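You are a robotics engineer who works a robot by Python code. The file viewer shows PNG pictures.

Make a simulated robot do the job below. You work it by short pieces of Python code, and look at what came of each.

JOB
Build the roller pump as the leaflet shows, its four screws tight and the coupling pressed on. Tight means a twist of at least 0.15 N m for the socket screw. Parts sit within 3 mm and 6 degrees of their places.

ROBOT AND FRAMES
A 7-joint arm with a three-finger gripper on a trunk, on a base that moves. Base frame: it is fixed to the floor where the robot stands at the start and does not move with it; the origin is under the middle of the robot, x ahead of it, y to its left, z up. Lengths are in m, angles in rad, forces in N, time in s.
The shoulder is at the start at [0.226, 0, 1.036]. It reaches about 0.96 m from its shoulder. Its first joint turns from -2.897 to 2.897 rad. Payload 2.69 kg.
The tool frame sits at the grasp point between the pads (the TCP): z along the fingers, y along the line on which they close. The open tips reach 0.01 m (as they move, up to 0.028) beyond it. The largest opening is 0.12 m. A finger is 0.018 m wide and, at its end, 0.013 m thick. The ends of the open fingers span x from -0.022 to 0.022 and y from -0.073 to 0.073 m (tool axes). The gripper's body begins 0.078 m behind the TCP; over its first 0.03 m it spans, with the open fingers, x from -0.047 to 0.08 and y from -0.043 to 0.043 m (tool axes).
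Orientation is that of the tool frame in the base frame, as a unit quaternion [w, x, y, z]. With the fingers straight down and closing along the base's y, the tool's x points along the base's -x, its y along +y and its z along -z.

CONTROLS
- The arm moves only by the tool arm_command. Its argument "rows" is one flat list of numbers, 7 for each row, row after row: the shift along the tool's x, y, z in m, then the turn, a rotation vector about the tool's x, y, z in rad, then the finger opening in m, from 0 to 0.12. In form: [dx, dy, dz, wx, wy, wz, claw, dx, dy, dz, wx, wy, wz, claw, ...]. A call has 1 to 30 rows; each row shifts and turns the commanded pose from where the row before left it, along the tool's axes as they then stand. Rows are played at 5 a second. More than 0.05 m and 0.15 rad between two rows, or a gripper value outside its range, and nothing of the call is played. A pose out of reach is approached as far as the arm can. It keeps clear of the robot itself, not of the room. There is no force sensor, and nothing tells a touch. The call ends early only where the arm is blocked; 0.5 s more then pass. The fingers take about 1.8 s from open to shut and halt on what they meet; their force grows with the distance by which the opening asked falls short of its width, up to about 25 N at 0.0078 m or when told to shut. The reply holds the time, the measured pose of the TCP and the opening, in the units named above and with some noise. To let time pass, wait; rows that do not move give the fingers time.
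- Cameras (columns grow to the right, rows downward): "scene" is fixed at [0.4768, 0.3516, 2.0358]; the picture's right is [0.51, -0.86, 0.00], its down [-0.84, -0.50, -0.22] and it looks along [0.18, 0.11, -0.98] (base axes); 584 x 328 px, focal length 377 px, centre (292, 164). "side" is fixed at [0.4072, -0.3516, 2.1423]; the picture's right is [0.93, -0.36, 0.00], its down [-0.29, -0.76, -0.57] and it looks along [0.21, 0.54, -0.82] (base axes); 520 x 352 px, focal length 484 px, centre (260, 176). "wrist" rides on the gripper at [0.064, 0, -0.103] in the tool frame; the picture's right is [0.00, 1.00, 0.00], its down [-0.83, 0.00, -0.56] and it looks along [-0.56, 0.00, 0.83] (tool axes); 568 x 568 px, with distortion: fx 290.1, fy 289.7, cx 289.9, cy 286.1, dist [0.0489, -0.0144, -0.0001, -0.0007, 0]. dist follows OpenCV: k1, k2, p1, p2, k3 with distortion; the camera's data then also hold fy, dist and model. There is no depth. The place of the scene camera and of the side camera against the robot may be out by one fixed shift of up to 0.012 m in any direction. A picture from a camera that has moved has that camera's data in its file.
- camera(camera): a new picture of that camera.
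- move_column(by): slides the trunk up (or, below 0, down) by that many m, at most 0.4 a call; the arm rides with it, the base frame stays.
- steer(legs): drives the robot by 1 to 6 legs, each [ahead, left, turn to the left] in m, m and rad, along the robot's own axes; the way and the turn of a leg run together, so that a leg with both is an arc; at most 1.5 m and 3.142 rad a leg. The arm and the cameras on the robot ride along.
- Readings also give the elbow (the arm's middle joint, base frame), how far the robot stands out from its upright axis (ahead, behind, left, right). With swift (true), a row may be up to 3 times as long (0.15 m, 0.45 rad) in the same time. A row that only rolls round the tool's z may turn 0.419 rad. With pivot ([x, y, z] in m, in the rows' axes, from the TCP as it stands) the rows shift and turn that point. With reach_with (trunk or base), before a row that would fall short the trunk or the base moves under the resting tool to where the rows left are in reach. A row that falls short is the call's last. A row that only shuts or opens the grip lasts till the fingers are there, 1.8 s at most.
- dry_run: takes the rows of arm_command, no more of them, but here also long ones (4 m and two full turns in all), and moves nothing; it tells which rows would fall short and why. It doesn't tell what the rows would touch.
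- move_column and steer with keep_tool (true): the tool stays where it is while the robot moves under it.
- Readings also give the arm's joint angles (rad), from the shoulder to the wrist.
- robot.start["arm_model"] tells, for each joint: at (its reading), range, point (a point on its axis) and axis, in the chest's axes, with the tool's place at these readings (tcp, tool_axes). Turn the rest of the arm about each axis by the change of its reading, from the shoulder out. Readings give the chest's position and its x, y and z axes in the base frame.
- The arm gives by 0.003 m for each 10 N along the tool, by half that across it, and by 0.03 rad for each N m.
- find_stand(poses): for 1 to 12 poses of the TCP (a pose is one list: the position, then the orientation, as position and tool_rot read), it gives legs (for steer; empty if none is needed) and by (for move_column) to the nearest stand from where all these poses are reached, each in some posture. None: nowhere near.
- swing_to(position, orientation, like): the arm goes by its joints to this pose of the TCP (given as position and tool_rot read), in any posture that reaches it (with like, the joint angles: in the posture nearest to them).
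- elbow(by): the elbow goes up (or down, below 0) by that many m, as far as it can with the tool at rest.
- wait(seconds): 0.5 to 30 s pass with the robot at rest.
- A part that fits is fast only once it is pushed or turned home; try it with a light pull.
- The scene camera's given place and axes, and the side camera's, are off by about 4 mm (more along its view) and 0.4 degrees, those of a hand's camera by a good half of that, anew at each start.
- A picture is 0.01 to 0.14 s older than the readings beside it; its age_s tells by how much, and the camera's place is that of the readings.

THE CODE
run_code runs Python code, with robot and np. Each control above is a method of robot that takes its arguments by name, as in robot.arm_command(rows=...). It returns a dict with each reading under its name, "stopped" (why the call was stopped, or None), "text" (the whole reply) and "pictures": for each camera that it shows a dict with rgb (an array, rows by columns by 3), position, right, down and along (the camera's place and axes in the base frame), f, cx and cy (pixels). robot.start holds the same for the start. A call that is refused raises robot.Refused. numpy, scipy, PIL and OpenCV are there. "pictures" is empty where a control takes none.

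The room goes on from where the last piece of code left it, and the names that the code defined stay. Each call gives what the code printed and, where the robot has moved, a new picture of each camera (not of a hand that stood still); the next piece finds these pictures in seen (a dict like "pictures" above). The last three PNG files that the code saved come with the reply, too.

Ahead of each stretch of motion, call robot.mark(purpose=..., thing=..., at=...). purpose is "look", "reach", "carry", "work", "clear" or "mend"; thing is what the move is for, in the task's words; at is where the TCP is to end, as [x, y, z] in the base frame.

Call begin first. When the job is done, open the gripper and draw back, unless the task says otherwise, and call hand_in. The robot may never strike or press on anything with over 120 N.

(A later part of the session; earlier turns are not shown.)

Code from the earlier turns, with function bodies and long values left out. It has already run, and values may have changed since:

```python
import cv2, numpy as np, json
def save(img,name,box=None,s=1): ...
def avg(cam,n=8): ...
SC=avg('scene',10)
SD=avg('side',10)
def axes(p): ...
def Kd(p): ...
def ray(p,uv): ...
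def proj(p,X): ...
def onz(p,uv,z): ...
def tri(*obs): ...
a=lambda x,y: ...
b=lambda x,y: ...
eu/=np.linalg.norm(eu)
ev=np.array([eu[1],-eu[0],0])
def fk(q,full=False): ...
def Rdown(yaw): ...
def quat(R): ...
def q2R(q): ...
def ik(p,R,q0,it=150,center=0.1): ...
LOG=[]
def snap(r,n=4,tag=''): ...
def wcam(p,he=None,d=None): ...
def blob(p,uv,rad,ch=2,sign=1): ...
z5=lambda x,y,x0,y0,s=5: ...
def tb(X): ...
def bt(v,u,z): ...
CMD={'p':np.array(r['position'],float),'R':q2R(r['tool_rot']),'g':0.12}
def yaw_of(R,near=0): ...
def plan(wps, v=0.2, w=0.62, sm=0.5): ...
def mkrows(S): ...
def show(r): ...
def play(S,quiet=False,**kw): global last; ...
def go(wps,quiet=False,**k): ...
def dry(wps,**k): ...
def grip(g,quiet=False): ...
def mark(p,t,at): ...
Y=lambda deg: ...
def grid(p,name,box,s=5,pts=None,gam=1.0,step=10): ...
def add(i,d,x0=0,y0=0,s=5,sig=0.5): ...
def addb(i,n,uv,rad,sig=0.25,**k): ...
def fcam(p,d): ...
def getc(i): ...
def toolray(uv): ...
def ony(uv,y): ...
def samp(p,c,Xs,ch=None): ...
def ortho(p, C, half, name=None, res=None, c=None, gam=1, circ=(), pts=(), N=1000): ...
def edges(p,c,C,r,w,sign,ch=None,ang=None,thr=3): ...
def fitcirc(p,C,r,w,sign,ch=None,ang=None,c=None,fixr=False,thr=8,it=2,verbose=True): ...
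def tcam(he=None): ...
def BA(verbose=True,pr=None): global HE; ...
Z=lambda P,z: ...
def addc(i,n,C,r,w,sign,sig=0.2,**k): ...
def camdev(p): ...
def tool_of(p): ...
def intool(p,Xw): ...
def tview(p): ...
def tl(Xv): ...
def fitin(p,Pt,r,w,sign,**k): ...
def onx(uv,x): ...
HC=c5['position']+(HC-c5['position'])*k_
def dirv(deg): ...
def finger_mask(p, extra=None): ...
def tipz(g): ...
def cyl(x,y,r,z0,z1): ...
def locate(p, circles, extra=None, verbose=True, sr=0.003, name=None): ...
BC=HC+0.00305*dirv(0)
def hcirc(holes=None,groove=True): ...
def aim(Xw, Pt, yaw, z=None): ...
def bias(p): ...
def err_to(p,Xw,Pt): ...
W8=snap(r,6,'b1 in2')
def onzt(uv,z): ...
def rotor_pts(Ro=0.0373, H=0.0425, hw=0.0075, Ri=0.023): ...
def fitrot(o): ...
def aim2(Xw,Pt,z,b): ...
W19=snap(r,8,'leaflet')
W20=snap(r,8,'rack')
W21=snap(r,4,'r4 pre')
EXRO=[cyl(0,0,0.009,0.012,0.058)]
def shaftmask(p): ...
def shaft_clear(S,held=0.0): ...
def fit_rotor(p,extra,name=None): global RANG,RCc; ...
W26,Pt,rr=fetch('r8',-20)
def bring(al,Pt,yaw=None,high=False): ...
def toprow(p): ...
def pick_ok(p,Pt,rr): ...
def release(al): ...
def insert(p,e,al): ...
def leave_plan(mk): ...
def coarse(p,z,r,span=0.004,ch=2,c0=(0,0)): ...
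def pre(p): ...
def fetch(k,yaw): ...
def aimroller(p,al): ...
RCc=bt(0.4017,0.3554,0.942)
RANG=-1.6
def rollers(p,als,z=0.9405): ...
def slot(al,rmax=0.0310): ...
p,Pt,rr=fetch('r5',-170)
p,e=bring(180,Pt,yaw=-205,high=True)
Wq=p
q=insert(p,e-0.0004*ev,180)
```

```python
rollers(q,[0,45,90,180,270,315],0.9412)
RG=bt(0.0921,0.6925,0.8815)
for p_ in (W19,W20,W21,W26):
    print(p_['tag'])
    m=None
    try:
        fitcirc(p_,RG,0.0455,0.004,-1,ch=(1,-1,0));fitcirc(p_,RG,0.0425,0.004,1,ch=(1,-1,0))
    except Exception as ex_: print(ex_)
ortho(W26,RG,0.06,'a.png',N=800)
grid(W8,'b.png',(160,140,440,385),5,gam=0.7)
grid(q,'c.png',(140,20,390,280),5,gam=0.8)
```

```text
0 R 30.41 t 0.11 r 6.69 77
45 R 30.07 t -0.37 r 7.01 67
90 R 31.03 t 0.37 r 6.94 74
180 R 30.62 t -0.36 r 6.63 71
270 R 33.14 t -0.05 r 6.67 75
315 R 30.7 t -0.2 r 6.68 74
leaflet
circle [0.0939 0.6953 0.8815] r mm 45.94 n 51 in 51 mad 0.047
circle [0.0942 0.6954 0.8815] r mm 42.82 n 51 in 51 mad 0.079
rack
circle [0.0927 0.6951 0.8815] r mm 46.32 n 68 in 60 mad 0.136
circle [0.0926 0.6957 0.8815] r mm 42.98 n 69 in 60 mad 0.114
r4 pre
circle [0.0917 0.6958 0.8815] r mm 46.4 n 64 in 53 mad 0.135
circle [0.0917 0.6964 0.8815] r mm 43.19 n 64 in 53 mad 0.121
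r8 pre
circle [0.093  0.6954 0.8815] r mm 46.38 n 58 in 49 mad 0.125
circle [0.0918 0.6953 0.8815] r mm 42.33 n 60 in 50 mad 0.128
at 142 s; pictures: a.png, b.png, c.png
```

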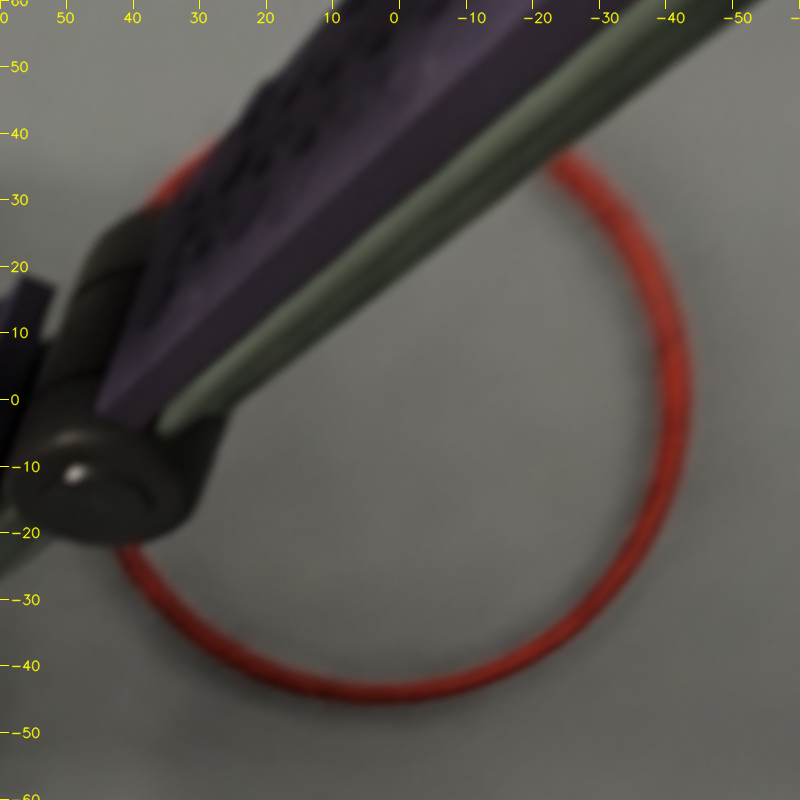

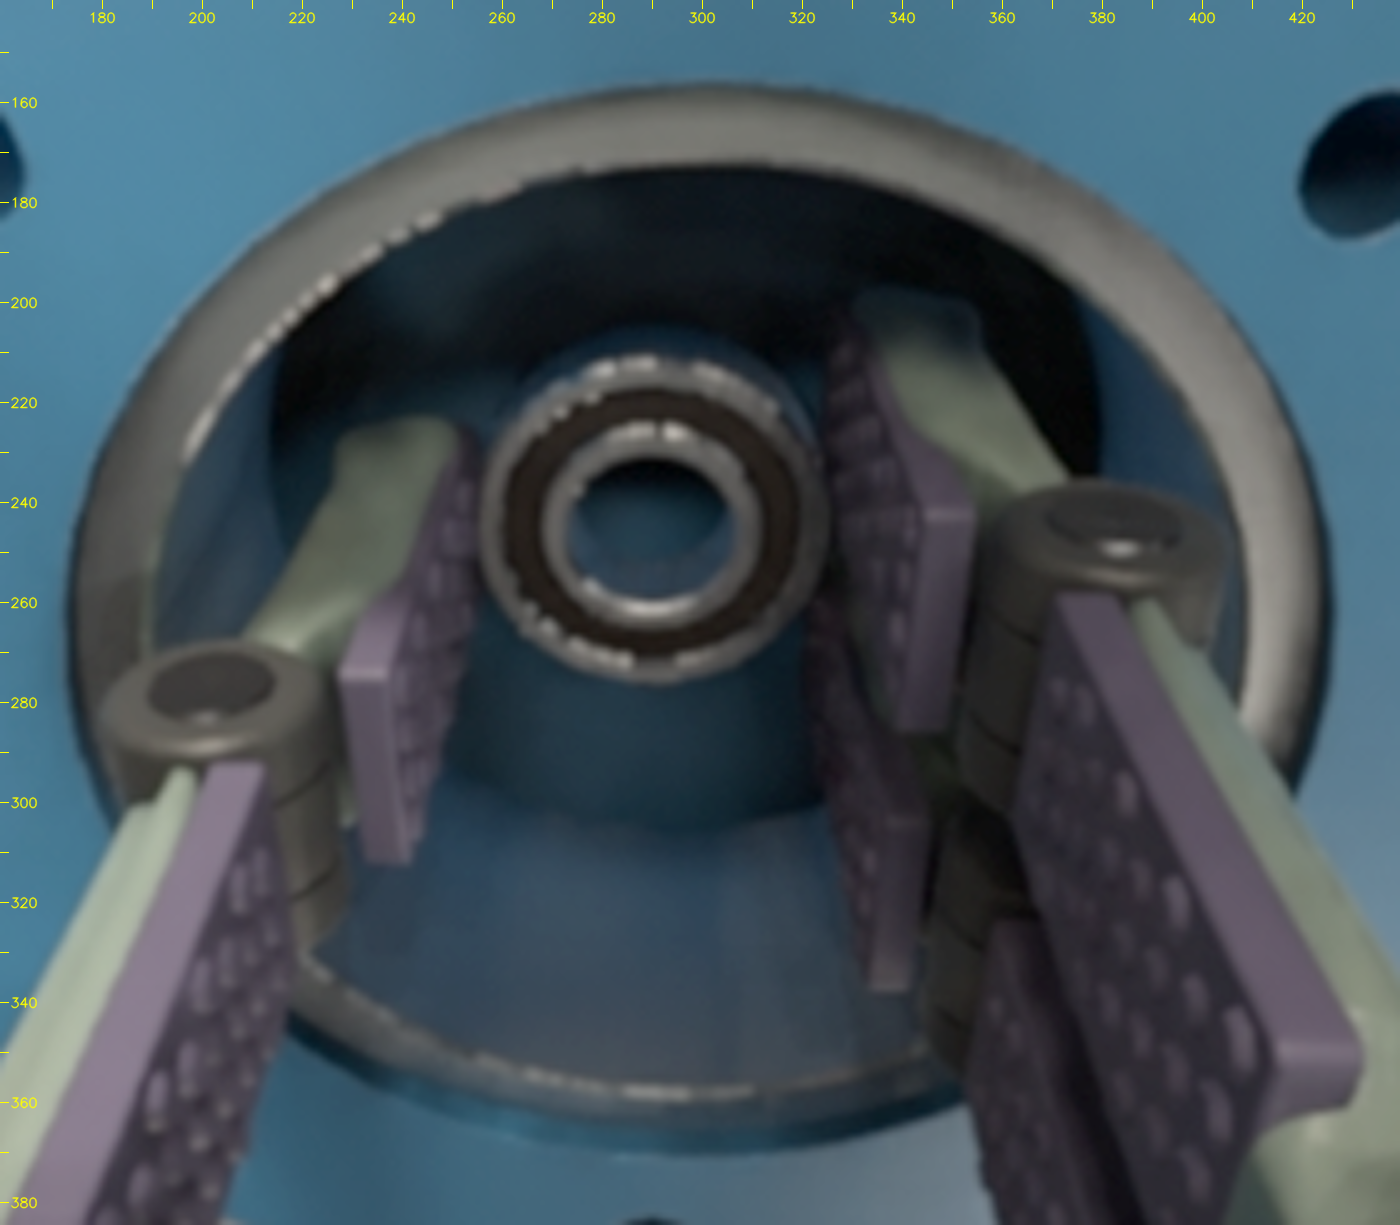

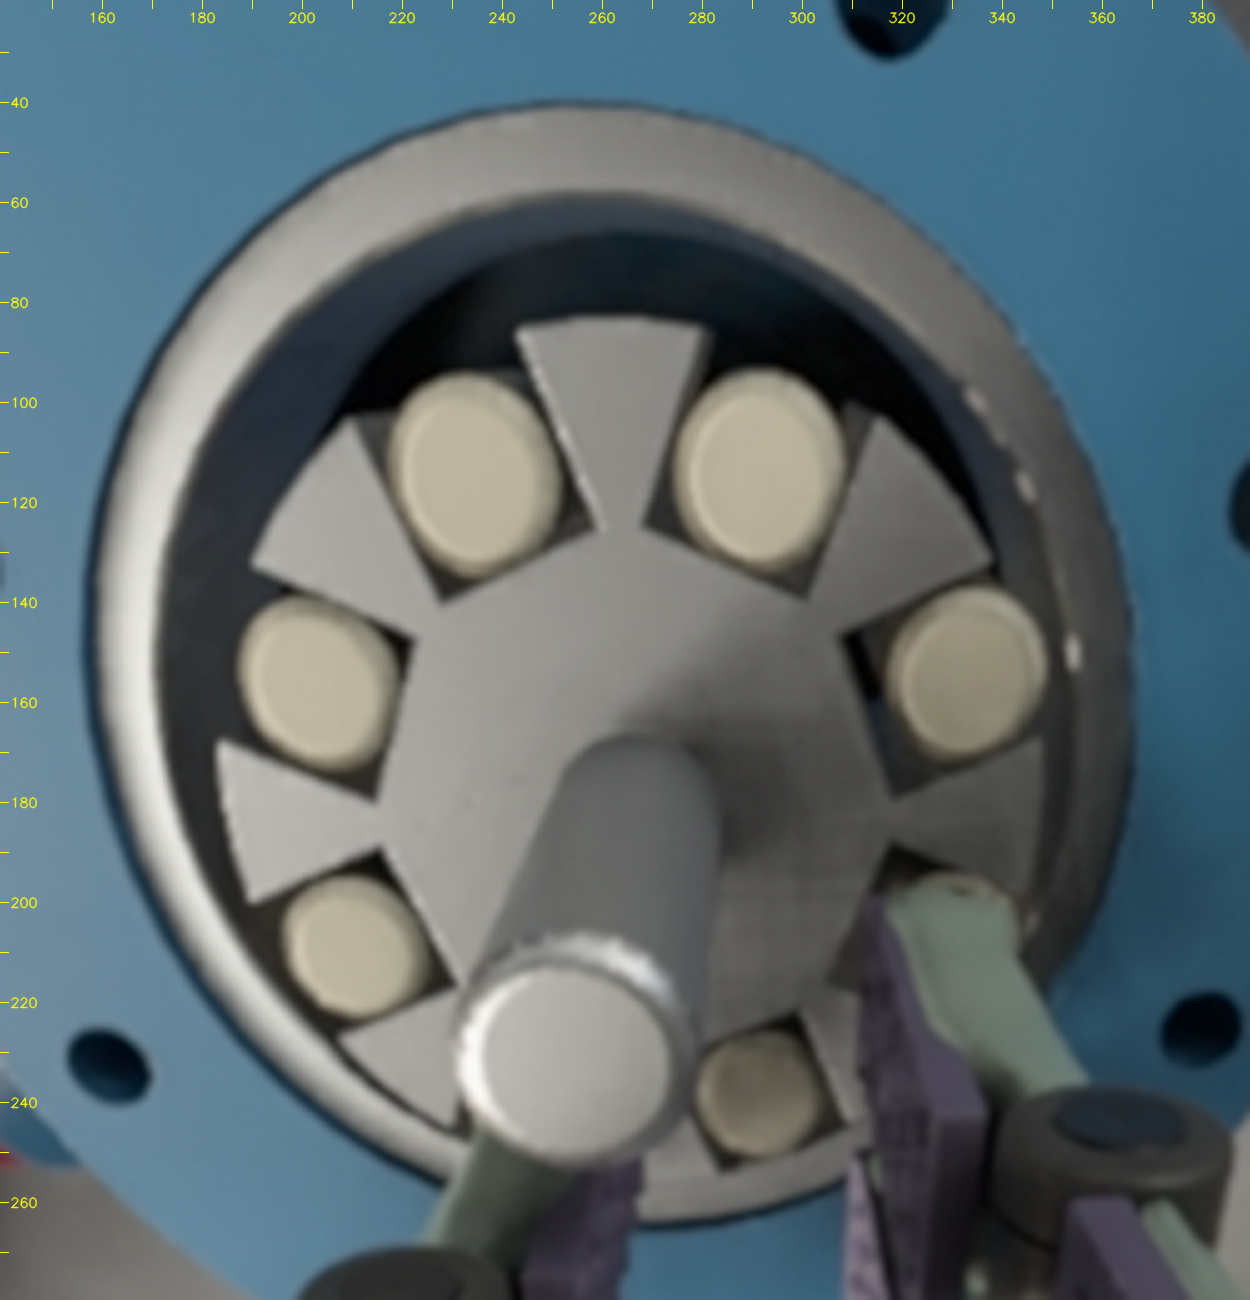

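```python
b_=bias(q);SHc=bt(0.4015,0.3558,0.998)
tg=Z(SHc-b_,0.990)
S=plan([(CMD['p']+[0,0,0.006],None,0.036),(tg,None,0.036,0.05),(None,None,0.024)],sm=0.3)
print(shaft_clear(S))
mark('reach','rotor',tg);r=play(S)
p=snap(r,6,'shaft pre');locate(p,hcirc(),shaftmask(p))
print('HC in tool',intool(p,HC)*1e3,'shaft',intool(p,SHc)*1e3)
Ps,rr=fitin(p,intool(p,Z(SHc,0.9982)),0.0065,0.0012,0)
grid(p,'a.png',(200,150,380,330),5,[proj(tcam(),np.array(cyl(Ps[0],Ps[1],rr,Ps[2],Ps[2])))])
```

```text
0.003885050326391982
t 144.1 stop None tb [0.4031 0.3569 0.9893] err mm [-0.8 -0.4 -0.7] rot [ 0.004  -0.0004 -0.0029] yaw -205.0 grip 0.0236 q [1.049, 1.827, -1.36, 1.463, -1.328, 1.798, 0.915] trunk 0.0
locate d mm/mrad [-1.61 -1.69  0.25  0.66  1.51 -1.08] n 336 in 298 mad 0.074 dr [-0.   -0.   -0.01 -0.15 -0.03 -0.07  0.   -0.18]
HC in tool [ 1.2295 -0.201  45.2955] shaft [ 0.2421 -0.3397 -8.4455]
in tool mm [ 0.16 -0.67 -8.65] r 6.31 63
at 144 s; pictures: scene, wrist, side, a.png
```

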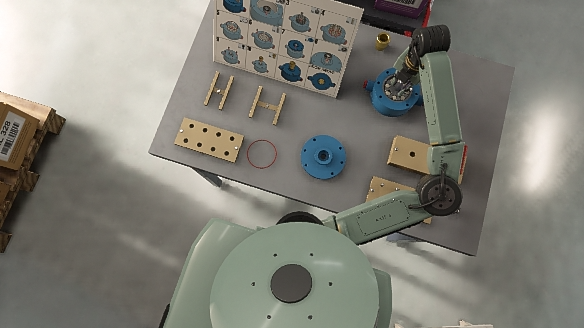

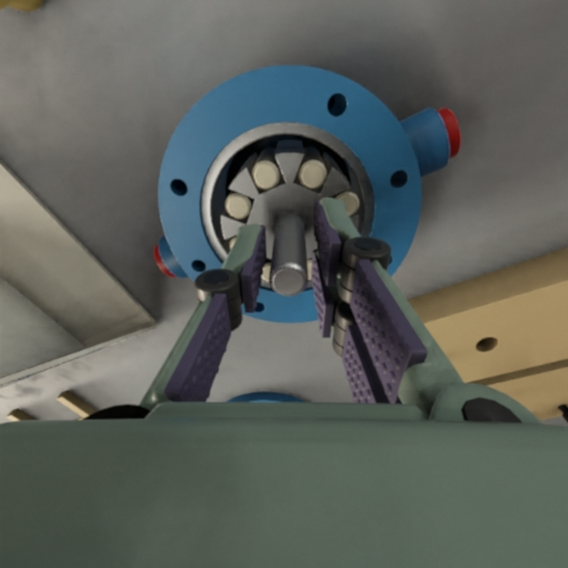

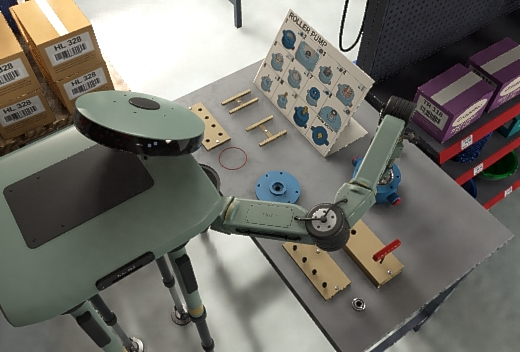

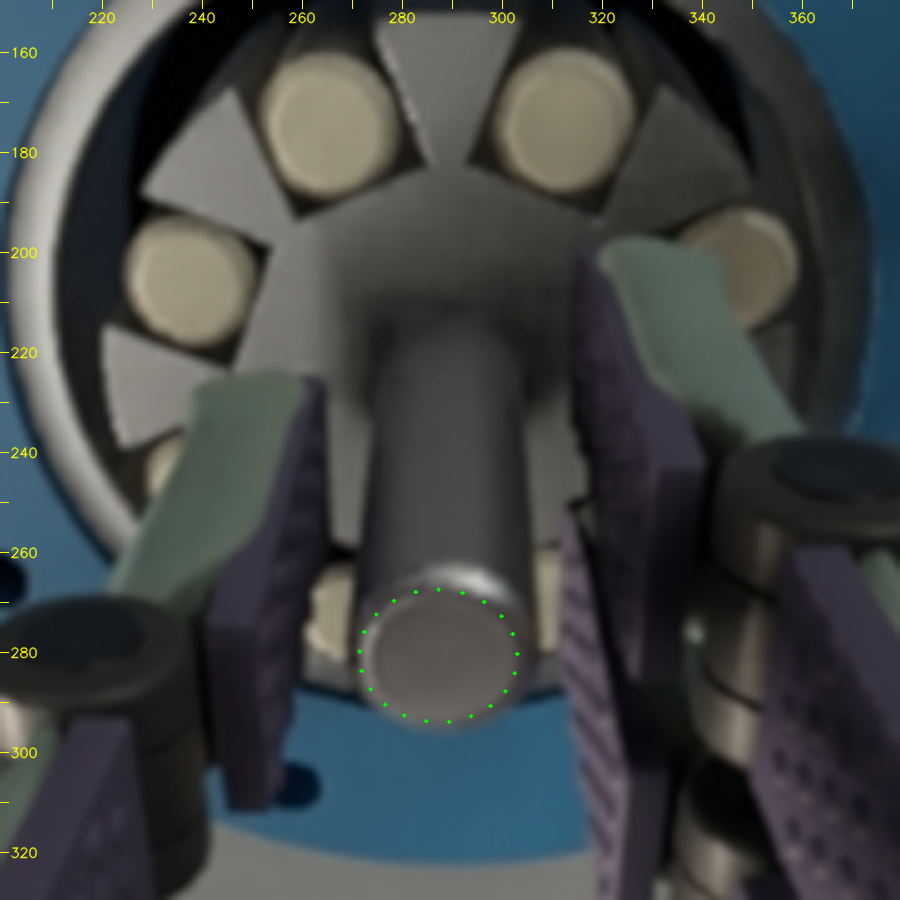

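```python
d=CMD['R']@np.array([0.0008,-0.0006,0]);pc=CMD['p']+d
mark('work','rotor',pc)
play(np.array([np.r_[pc,CMD['yaw'],0.018],np.r_[pc,CMD['yaw'],0.011]]))
y0=CMD['yaw'];n=10
s_=0.5-0.5*np.cos(np.pi*np.arange(1,n+1)/n)
r=play(np.array([np.r_[pc,y0-np.radians(88.3)*t,0.011] for t in s_]))
p=snap(r,4,'turned');locate(p,hcirc(),shaftmask(p))
mark('clear','rotor',pc)
r=grip(0.028)
p=snap(r,8,'turned free');ex=shaftmask(p);locate(p,hcirc(),ex)
RANG=0.0;RCc=Z(HC,0.942);fit_rotor(p,ex)
rollers(p,[0,45,90,135,180,225,270,315],0.9412)
ortho(p,Z(HC,0.9412),0.048,'a.png',gam=0.8,circ=[(Z(HC,0.9412)+0.0305*dirv(al),0.007) for al in range(0,360,45)],N=800);
```

```text
t 144.6 stop None tb [0.4044 0.3555 0.9892] err mm [-0.1 -1.9 -0.8] rot [ 0.0042  0.0016 -0.0029] yaw -205.0 grip 0.0146 q [1.045, 1.829, -1.361, 1.457, -1.328, 1.799, 0.913] trunk 0.0
t 146.9 stop None tb [0.4039 0.3561 0.9893] err mm [-0.7 -1.4 -0.7] rot [-0.0044 -0.001   0.0038] yaw -293.3 grip 0.0146 q [1.058, 1.934, -1.477, 1.454, -1.222, 1.703, 2.417] trunk 0.0
locate d mm/mrad [-1.54 -0.73  0.22  2.31  1.06  1.79] n 328 in 287 mad 0.085 dr [-0.07  0.    0.02 -0.   -0.09  0.    0.   -0.14]
t 147.4 stop None tb [0.4038 0.3562 0.9893] err mm [-0.8 -1.3 -0.7] rot [-0.0044 -0.001  -0.009 ] yaw -293.3 grip 0.0276 q [1.058, 1.934, -1.477, 1.454, -1.22, 1.702, 2.428] trunk 0.0
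locate d mm/mrad [-1.53 -0.67  0.15  0.68  0.08  1.1 ] n 324 in 289 mad 0.058 dr [-0.03 -0.    0.03 -0.   -0.12 -0.3   0.03 -0.17]
rotor [0.402  0.3564 0.942 ] ang -1.62 n 36 in 27
0 R 30.78 t -1.06 r 7.35 19
45 R 31.03 t -1.91 r 5.9 57
90 R 30.85 t -2.79 r 7.13 36
135 R 23.21 t -4.48 r 13.62 25
180 R 30.39 t -1.76 r 7.64 30
225 R 32.97 t -2.41 r 6.98 65
270 R 33.31 t -2.0 r 6.66 67
315 R 30.58 t -2.27 r 6.75 82
at 147 s; pictures: scene, wrist, side, a.png
```

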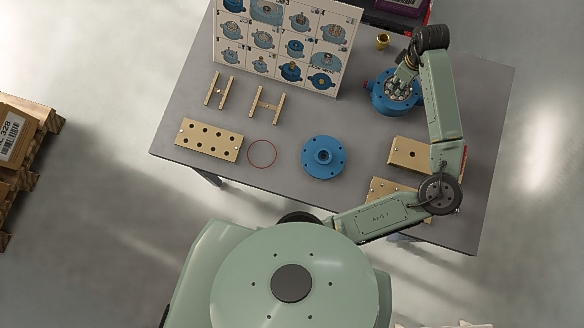

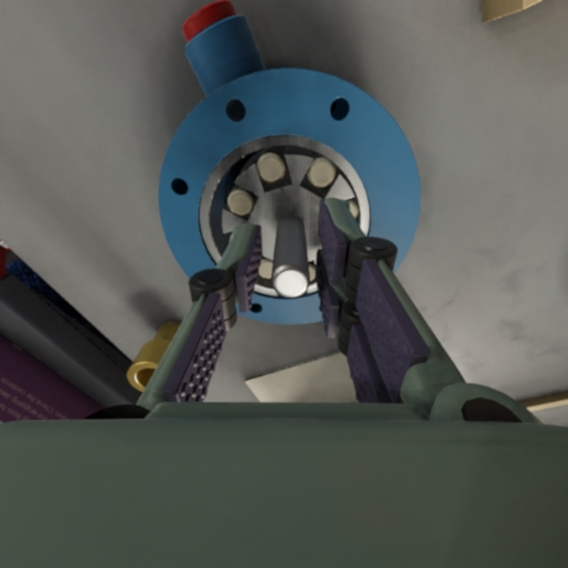

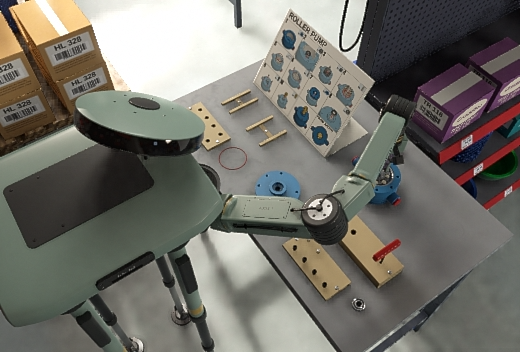

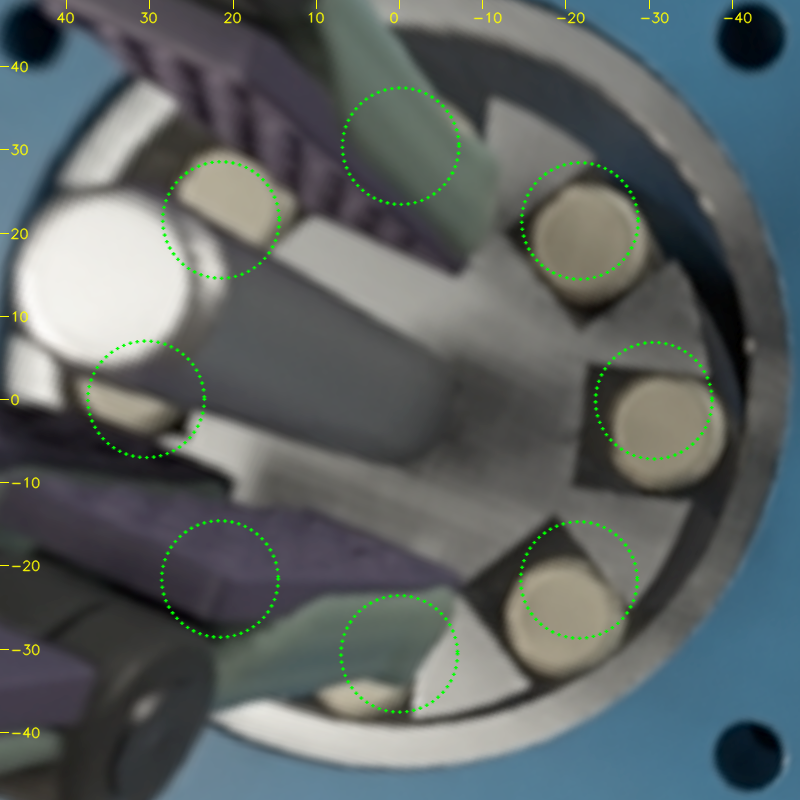

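```python
Wt=p
RANG=-6.0;RCc=Z(HC,0.942);u_=fit_rotor(p,ex);u_=fit_rotor(p,ex)
rollers(p,[45,225,270,315],0.9412)
grid(p,'a.png',(190,125,390,305),6,[u_],gam=0.8)
p2=LOG[-2];print(p2['tag']);fit_rotor(p2,shaftmask(p2))
ortho(Wq,Z(HC,0.942),0.03,'b.png',gam=1,N=700)
ortho(Wt,Z(HC,0.942),0.03,'c.png',gam=0.7,N=700);
```

```text
rotor [0.4022 0.3564 0.942 ] ang -7.14 n 96 in 87
rotor [0.4022 0.3564 0.942 ] ang -7.13 n 96 in 89
45 R 30.96 t 1.19 r 5.92 54
225 R 33.23 t 0.5 r 7.05 65
270 R 33.43 t 0.59 r 6.7 69
315 R 30.52 t 0.58 r 6.76 82
turned
rotor [0.4022 0.3564 0.942 ] ang -7.13 n 102 in 88
at 147 s; pictures: a.png, b.png, c.png
```

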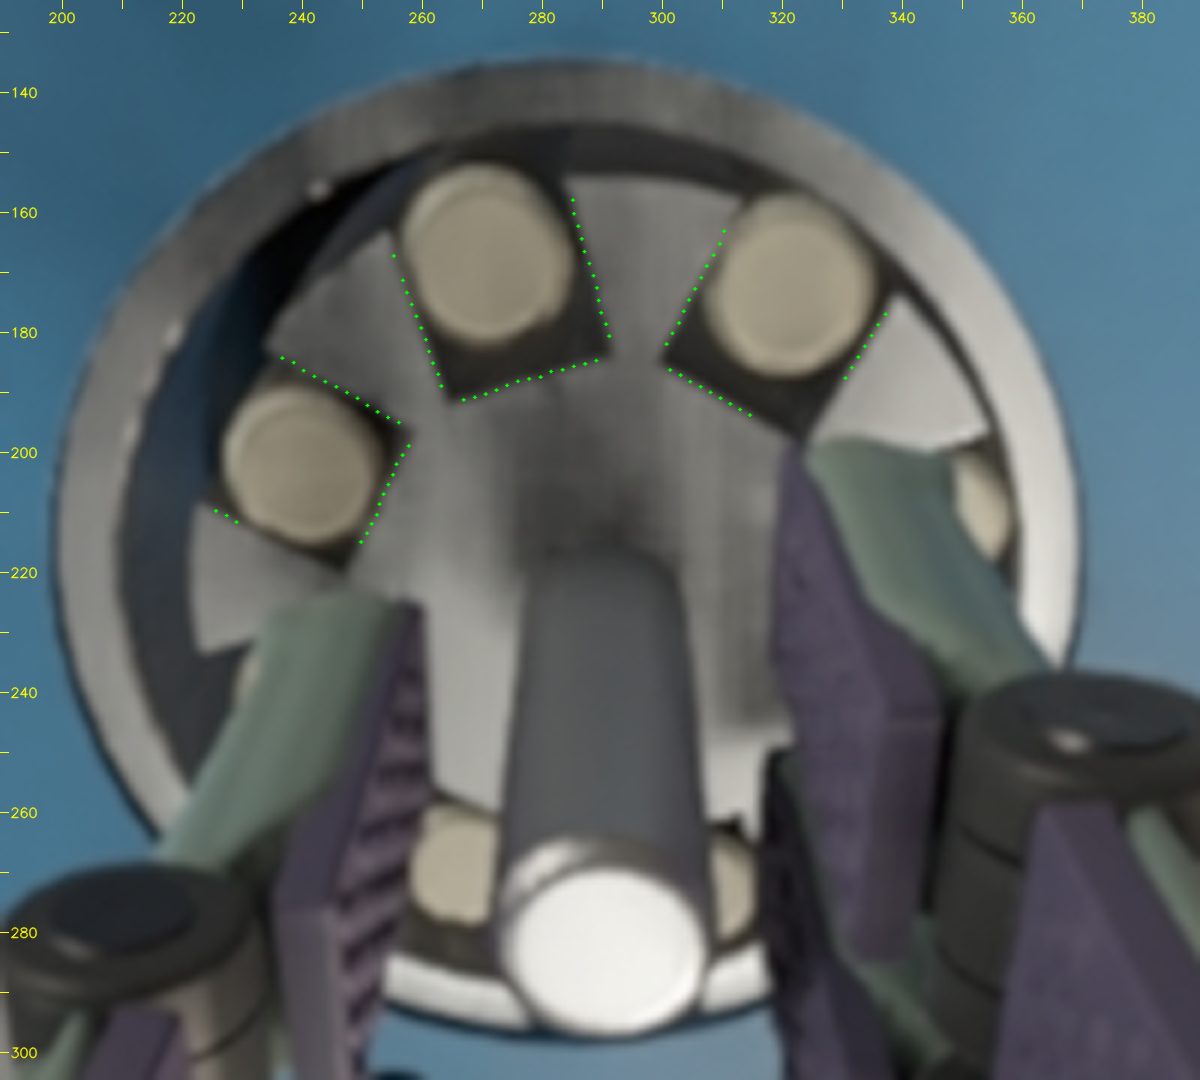

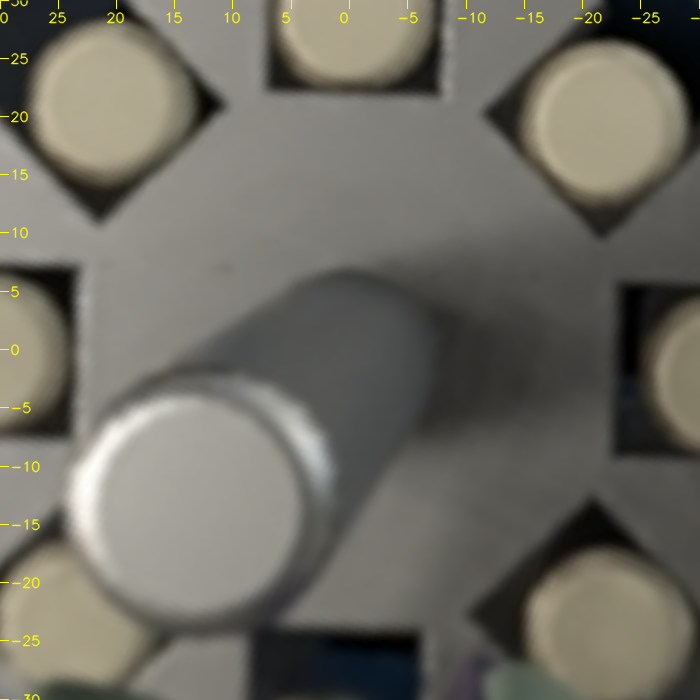

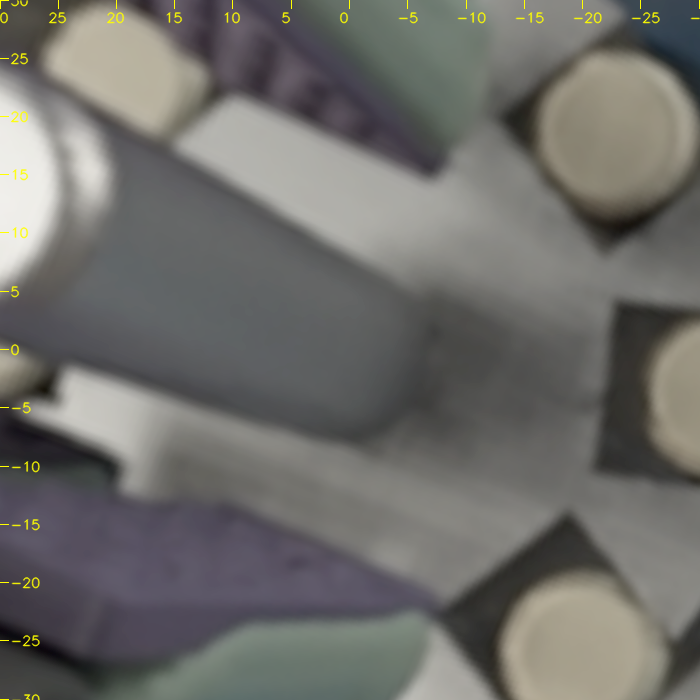

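```python
hc_t=intool(Wt,Z(HC,0.98));print('HC in tool',hc_t*1e3)
d=CMD['R']@np.array([hc_t[0],hc_t[1]-0.0005,0]);pc=CMD['p']+d;y0=CMD['yaw']
mark('mend','rotor',pc)
play(np.array([np.r_[pc,y0,0.019],np.r_[pc,y0,0.011]]))
r=play(np.array([np.r_[pc,y0+np.radians(7.1)*t,0.011] for t in (0.3,0.75,1)]))
p=snap(r,6,'turned back');ex=shaftmask(p);locate(p,hcirc(),ex)
RANG=-1.0;RCc=Z(HC,0.942);u_=fit_rotor(p,ex);u_=fit_rotor(p,ex)
rollers(p,[225,270,315],0.9412)
grid(p,'a.png',(190,125,390,305),6,[u_],gam=0.8)
```

```text
HC in tool [ 0.2924 -0.2696  9.4557]
t 148.7 stop None tb [0.4036 0.3556 0.9893] err mm [-1.6 -1.6 -0.7] rot [-0.0026  0.0031 -0.0034] yaw -293.3 grip 0.0152 q [1.058, 1.932, -1.477, 1.452, -1.22, 1.702, 2.423] trunk 0.0
t 149.7 stop None tb [0.404  0.356  0.9893] err mm [-1.3 -1.1 -0.7] rot [ 0.      0.     -0.0025] yaw -286.2 grip 0.0148 q [1.056, 1.925, -1.468, 1.45, -1.229, 1.71, 2.3] trunk 0.0
locate d mm/mrad [-1.26 -0.84  0.21  0.2   0.63 -3.11] n 325 in 284 mad 0.064 dr [-0.04  0.    0.04  0.   -0.09 -0.    0.03 -0.12]
rotor [0.4025 0.3563 0.942 ] ang -7.05 n 101 in 89
rotor [0.4026 0.3563 0.942 ] ang -7.05 n 100 in 87
225 R 33.55 t 0.16 r 7.07 69
270 R 33.38 t 0.24 r 6.74 73
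315 R 30.34 t 0.37 r 6.75 80
at 150 s; pictures: scene, wrist, side, a.png
```

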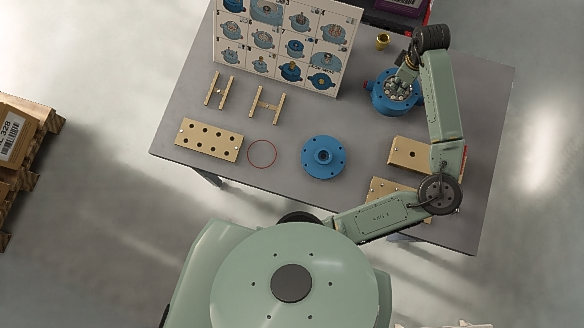

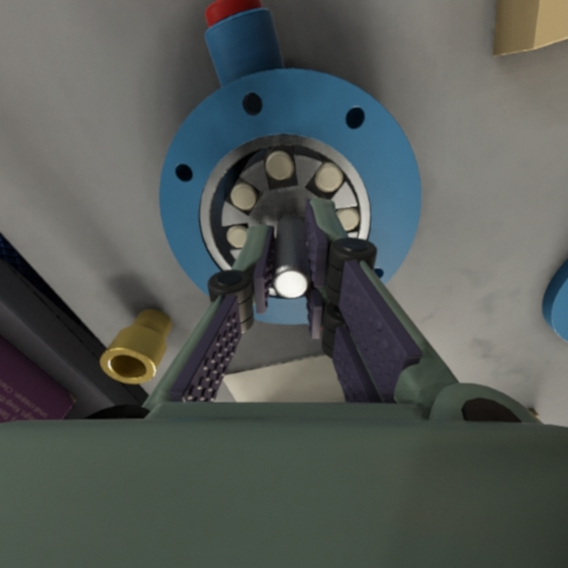

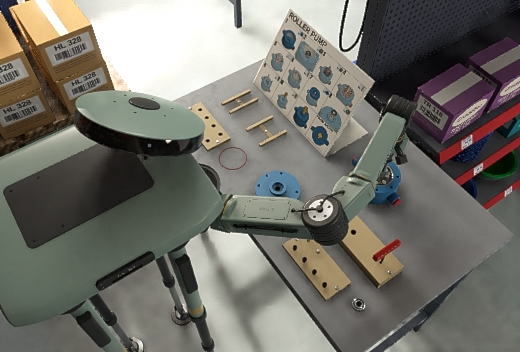

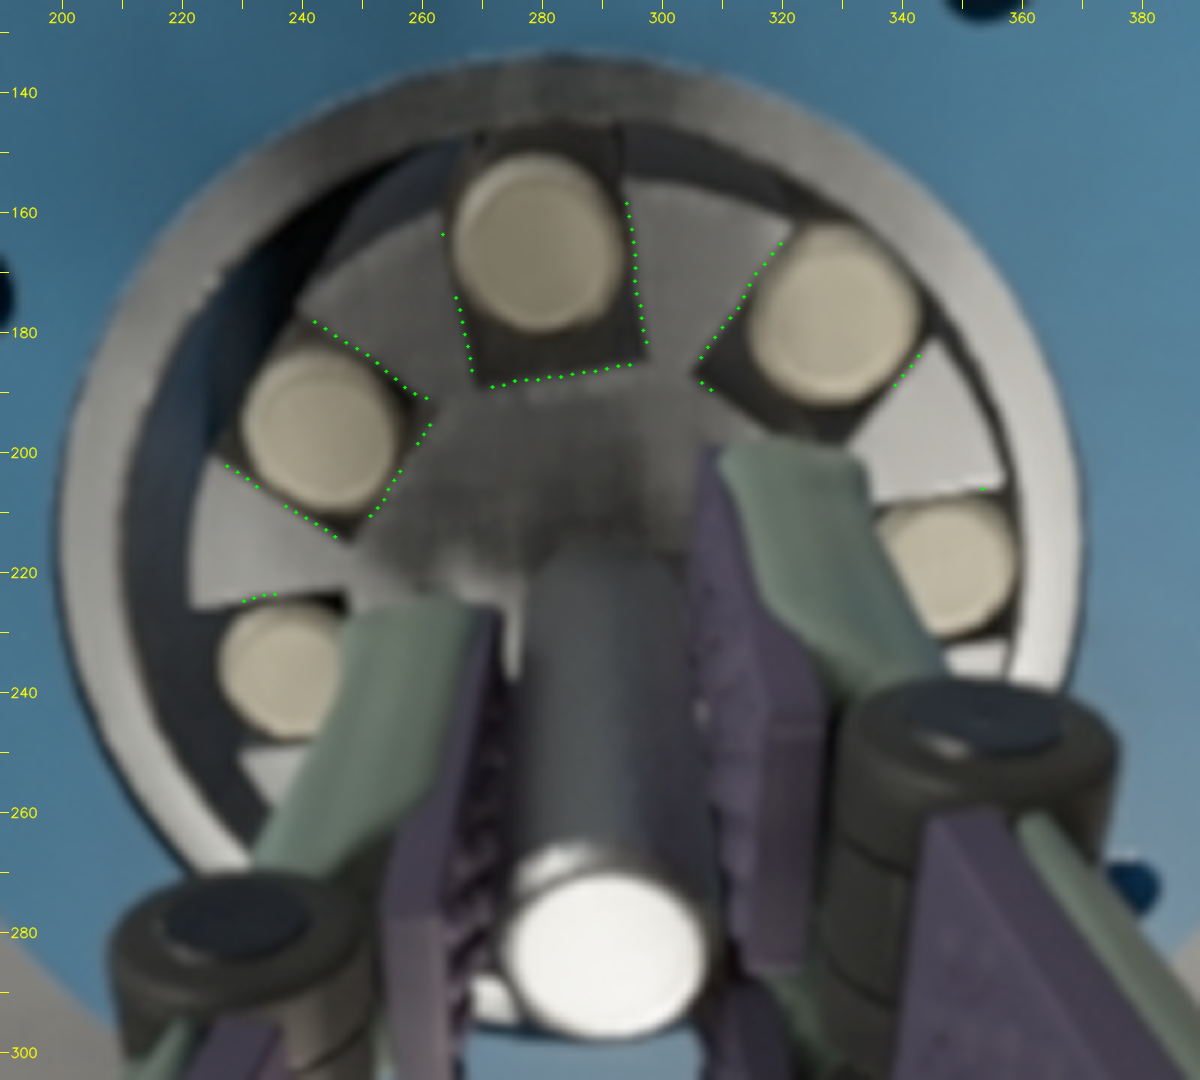

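```python
pc=CMD['p']+[0,0,0.002];y0=CMD['yaw']
mark('mend','rotor',pc)
play(np.array([np.r_[CMD['p'],y0,0.004],np.r_[CMD['p'],y0,0.004],np.r_[pc,y0,0.004]]))
r=play(np.array([np.r_[pc,y0+np.radians(7.5)*t,0.004] for t in (0.3,0.75,1)]))
p=snap(r,6,'turned back2');ex=shaftmask(p);locate(p,hcirc(),ex)
print('bias',bias(p))
for A0 in (-6,-1):
    RANG=A0;RCc=Z(HC,0.942);u_=fit_rotor(p,ex);u_=fit_rotor(p,ex)
rollers(p,[225,270,315],0.9412)
grid(p,'a.png',(190,125,390,305),6,[u_],gam=0.8)
```

```text
t 150.8 stop None tb [0.404  0.356  0.9893] err mm [-1.3 -1.1 -2.7] rot [ 0.0001  0.0028 -0.004 ] yaw -286.2 grip 0.0148 q [1.056, 1.925, -1.468, 1.452, -1.227, 1.712, 2.3] trunk 0.0
t 151.7 stop None tb [0.4049 0.3547 0.9886] err mm [-0.1 -2.1 -3.4] rot [-0.003   0.0055 -0.0075] yaw -278.7 grip 0.0148 q [1.052, 1.916, -1.459, 1.447, -1.236, 1.723, 2.175] trunk 0.0
locate d mm/mrad [-1.73 -0.    0.89  0.46 -3.91 -4.63] n 333 in 286 mad 0.075 dr [-0.04  0.   -0.01 -0.17 -0.08 -0.    0.03 -0.17]
bias [-0.0019 -0.0021 -0.0025]
rotor [0.4024 0.3558 0.942 ] ang -4.97 n 31 in 16
rotor [0.4024 0.3558 0.942 ] ang -4.97 n 31 in 16
rotor [0.403  0.3559 0.942 ] ang -0.39 n 99 in 94
rotor [0.403  0.3559 0.942 ] ang -0.39 n 99 in 93
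225 R 33.48 t -0.47 r 7.0 80
270 R 33.2 t -0.29 r 6.7 82
315 R 30.35 t -0.42 r 6.65 77
at 152 s; pictures: scene, wrist, side, a.png
```

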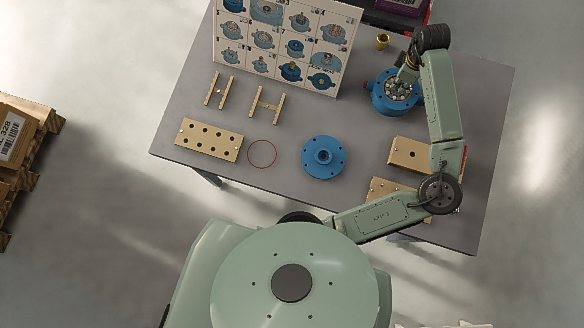

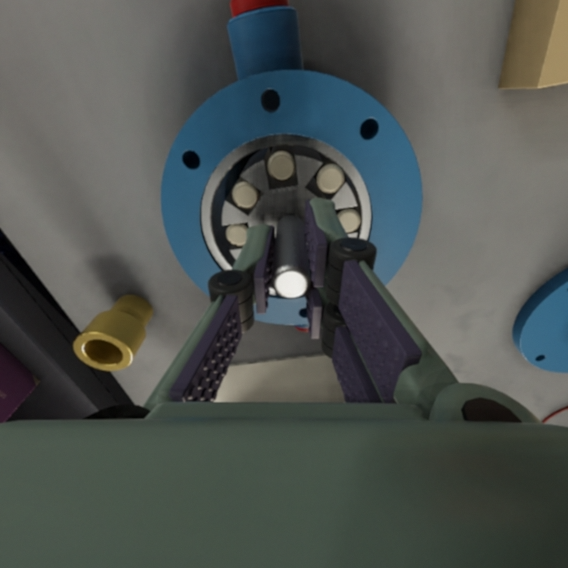

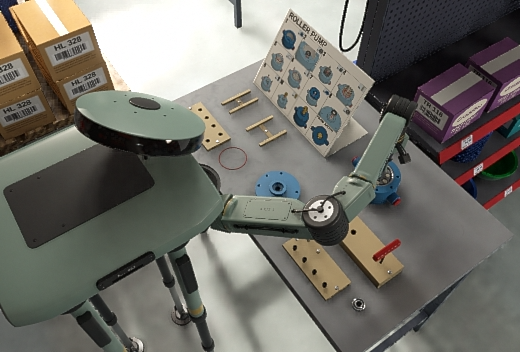

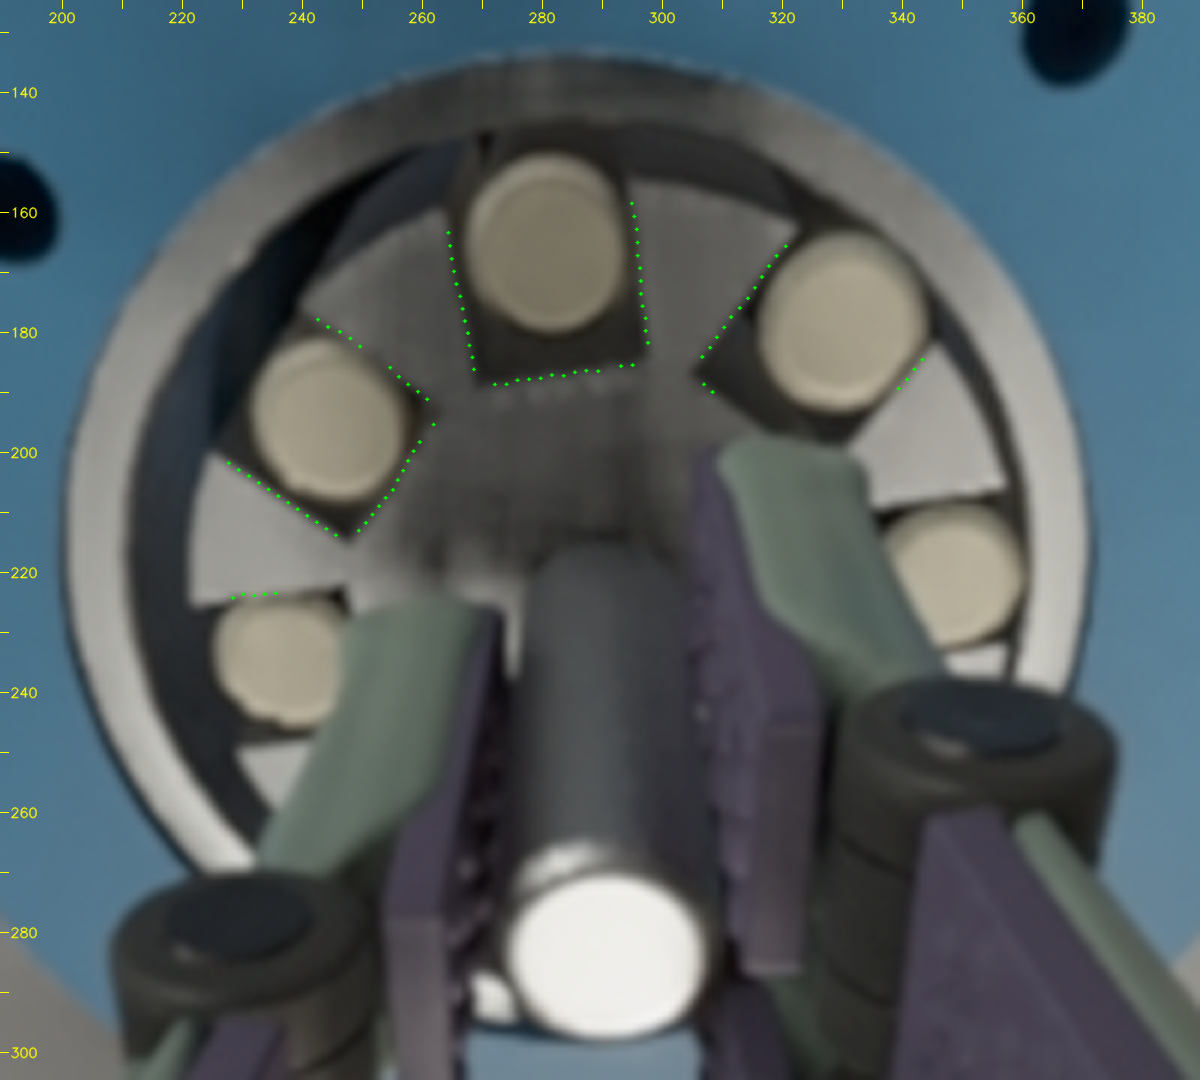

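```python
def turn_about(deg,n,shift=np.zeros(3),piv=(0,0.0005,0),g=None):
    y0=CMD['yaw'];c0=CMD['p']+Rdown(y0)@np.array(piv);g=CMD['g'] if g is None else g
    v=np.minimum(np.minimum(np.arange(1,n+1),np.arange(n,0,-1)),3).astype(float);s_=np.cumsum(v)/v.sum()
    return play(np.array([np.r_[c0+shift*min(1,3*t)-Rdown(y0+np.radians(deg)*t)@np.array(piv),y0+np.radians(deg)*t,g] for t in s_]))
mark('work','rotor',CMD['p'])
r=turn_about(60,10,shift=np.array([-0.0004,0,0]))
p=snap(r,6,'turn60');ex=shaftmask(p);locate(p,hcirc(),ex);print('bias',bias(p))
RANG=14.6;RCc=Z(HC,0.942);u_=fit_rotor(p,ex);u_=fit_rotor(p,ex)
rollers(p,[225,270,315,0],0.9412)
grid(p,'a.png',(190,125,390,305),6,[u_],gam=0.8)
```

```text
t 153.9 stop None tb [0.4043 0.3568 0.9884] err mm [-0.6 -0.6 -3.6] rot [-0.003   0.0048 -0.0093] yaw -218.7 grip 0.0148 q [1.045, 1.852, -1.388, 1.454, -1.307, 1.782, 1.15] trunk 0.0
locate d mm/mrad [-1.22 -1.21  1.3   0.66 -1.09  1.59] n 382 in 334 mad 0.081 dr [-0.18 -0.23 -0.01  0.   -0.01 -0.08  0.02 -0.19]
bias [-0.0018 -0.0018 -0.0023]
rotor [0.4019 0.3561 0.942 ] ang 4.33 n 103 in 98
rotor [0.4019 0.3561 0.942 ] ang 4.33 n 103 in 98
225 R 32.41 t -1.28 r 7.69 31
270 R 30.72 t -0.28 r 7.46 17
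315 R 34.27 t -0.07 r 6.49 64
0 R 32.28 t -0.75 r 6.96 72
at 154 s; pictures: scene, wrist, side, a.png
```

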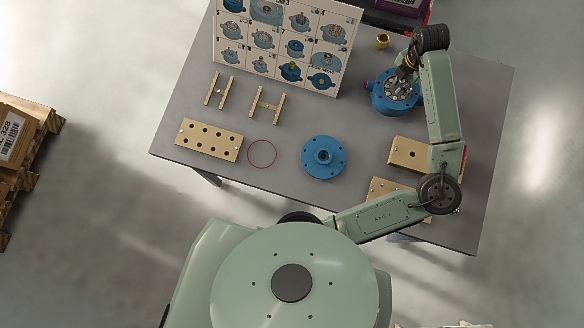

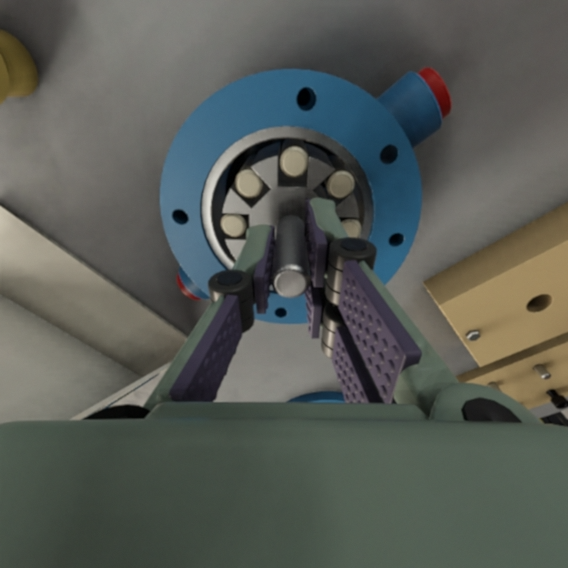

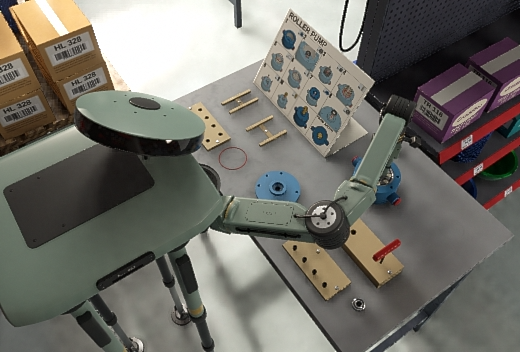

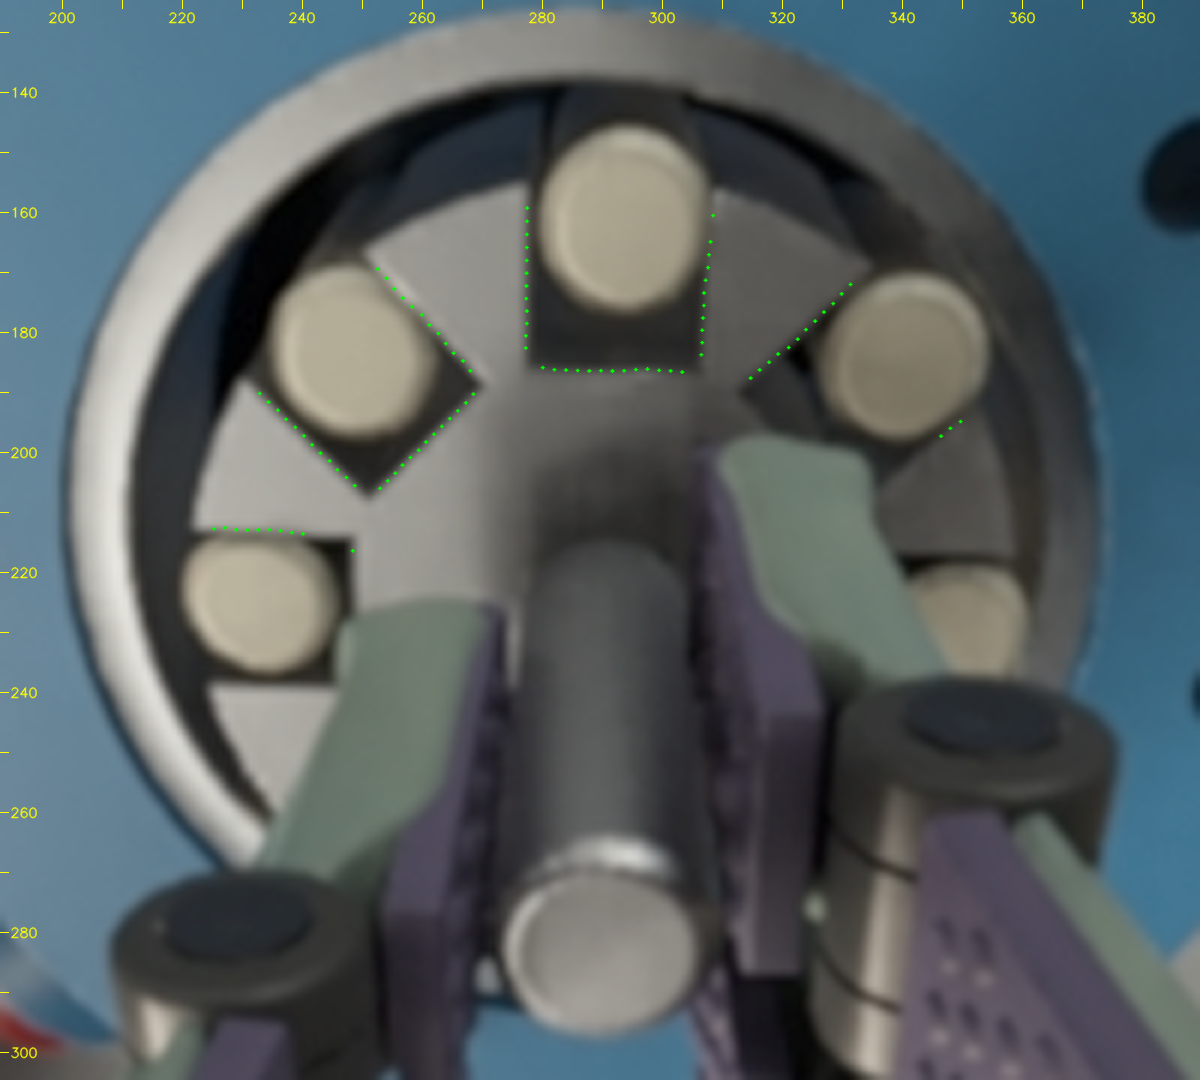

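```python
BL=tri((getc('SC'),a(295,245)),(getc('SD'),b(413,328)))[0];BR=tri((getc('SC'),a(785,390)),(getc('SD'),b(703,630)))[0];TR=tri((getc('SC'),a(895,37)),(getc('SD'),b(900,327)))[0]
lx=-eu;ly=TR-BR;ly=ly-lx*(ly@lx);LH=np.linalg.norm(ly);ly/=LH;LW=(BR-BL)@lx;print(LW,LH,tb(BR),tb(TR))
def leaf(p,c,x0,x1,y0,y1,s=8000):
    xs=np.arange(x0,x1,1/s);ys=np.arange(y1,y0,-1/s);Xg,Yg=np.meshgrid(xs,ys)
    Xs=BR+(Xg[...,None]-LW)*lx+Yg[...,None]*ly
    K,d=Kd(c);Xc=(Xs-c['position'])@axes(c);x=Xc[...,0]/Xc[...,2];y=Xc[...,1]/Xc[...,2];r2=x*x+y*y;k=1+d[0]*r2+d[1]*r2*r2
    return cv2.remap(p['rgb'],(K[0,0]*x*k+K[0,2]).astype(np.float32),(K[1,1]*y*k+K[1,2]).astype(np.float32),cv2.INTER_CUBIC)
save(leaf(W19,wcam(W19),0,0.22,0.08,0.2,6000),'a.png')
save(np.vstack([leaf(SC,getc('SC'),0,LW,0,LH,3000)]),'b.png')
save(np.vstack([leaf(SD,getc('SD'),0,LW,0,LH,3000)]),'c.png')
```

```text
0.41692793183170956 0.2974208720915596 [0.3444 0.525  0.883 ] [0.4926 0.5252 1.1409]
at 154 s; pictures: a.png, b.png, c.png
```

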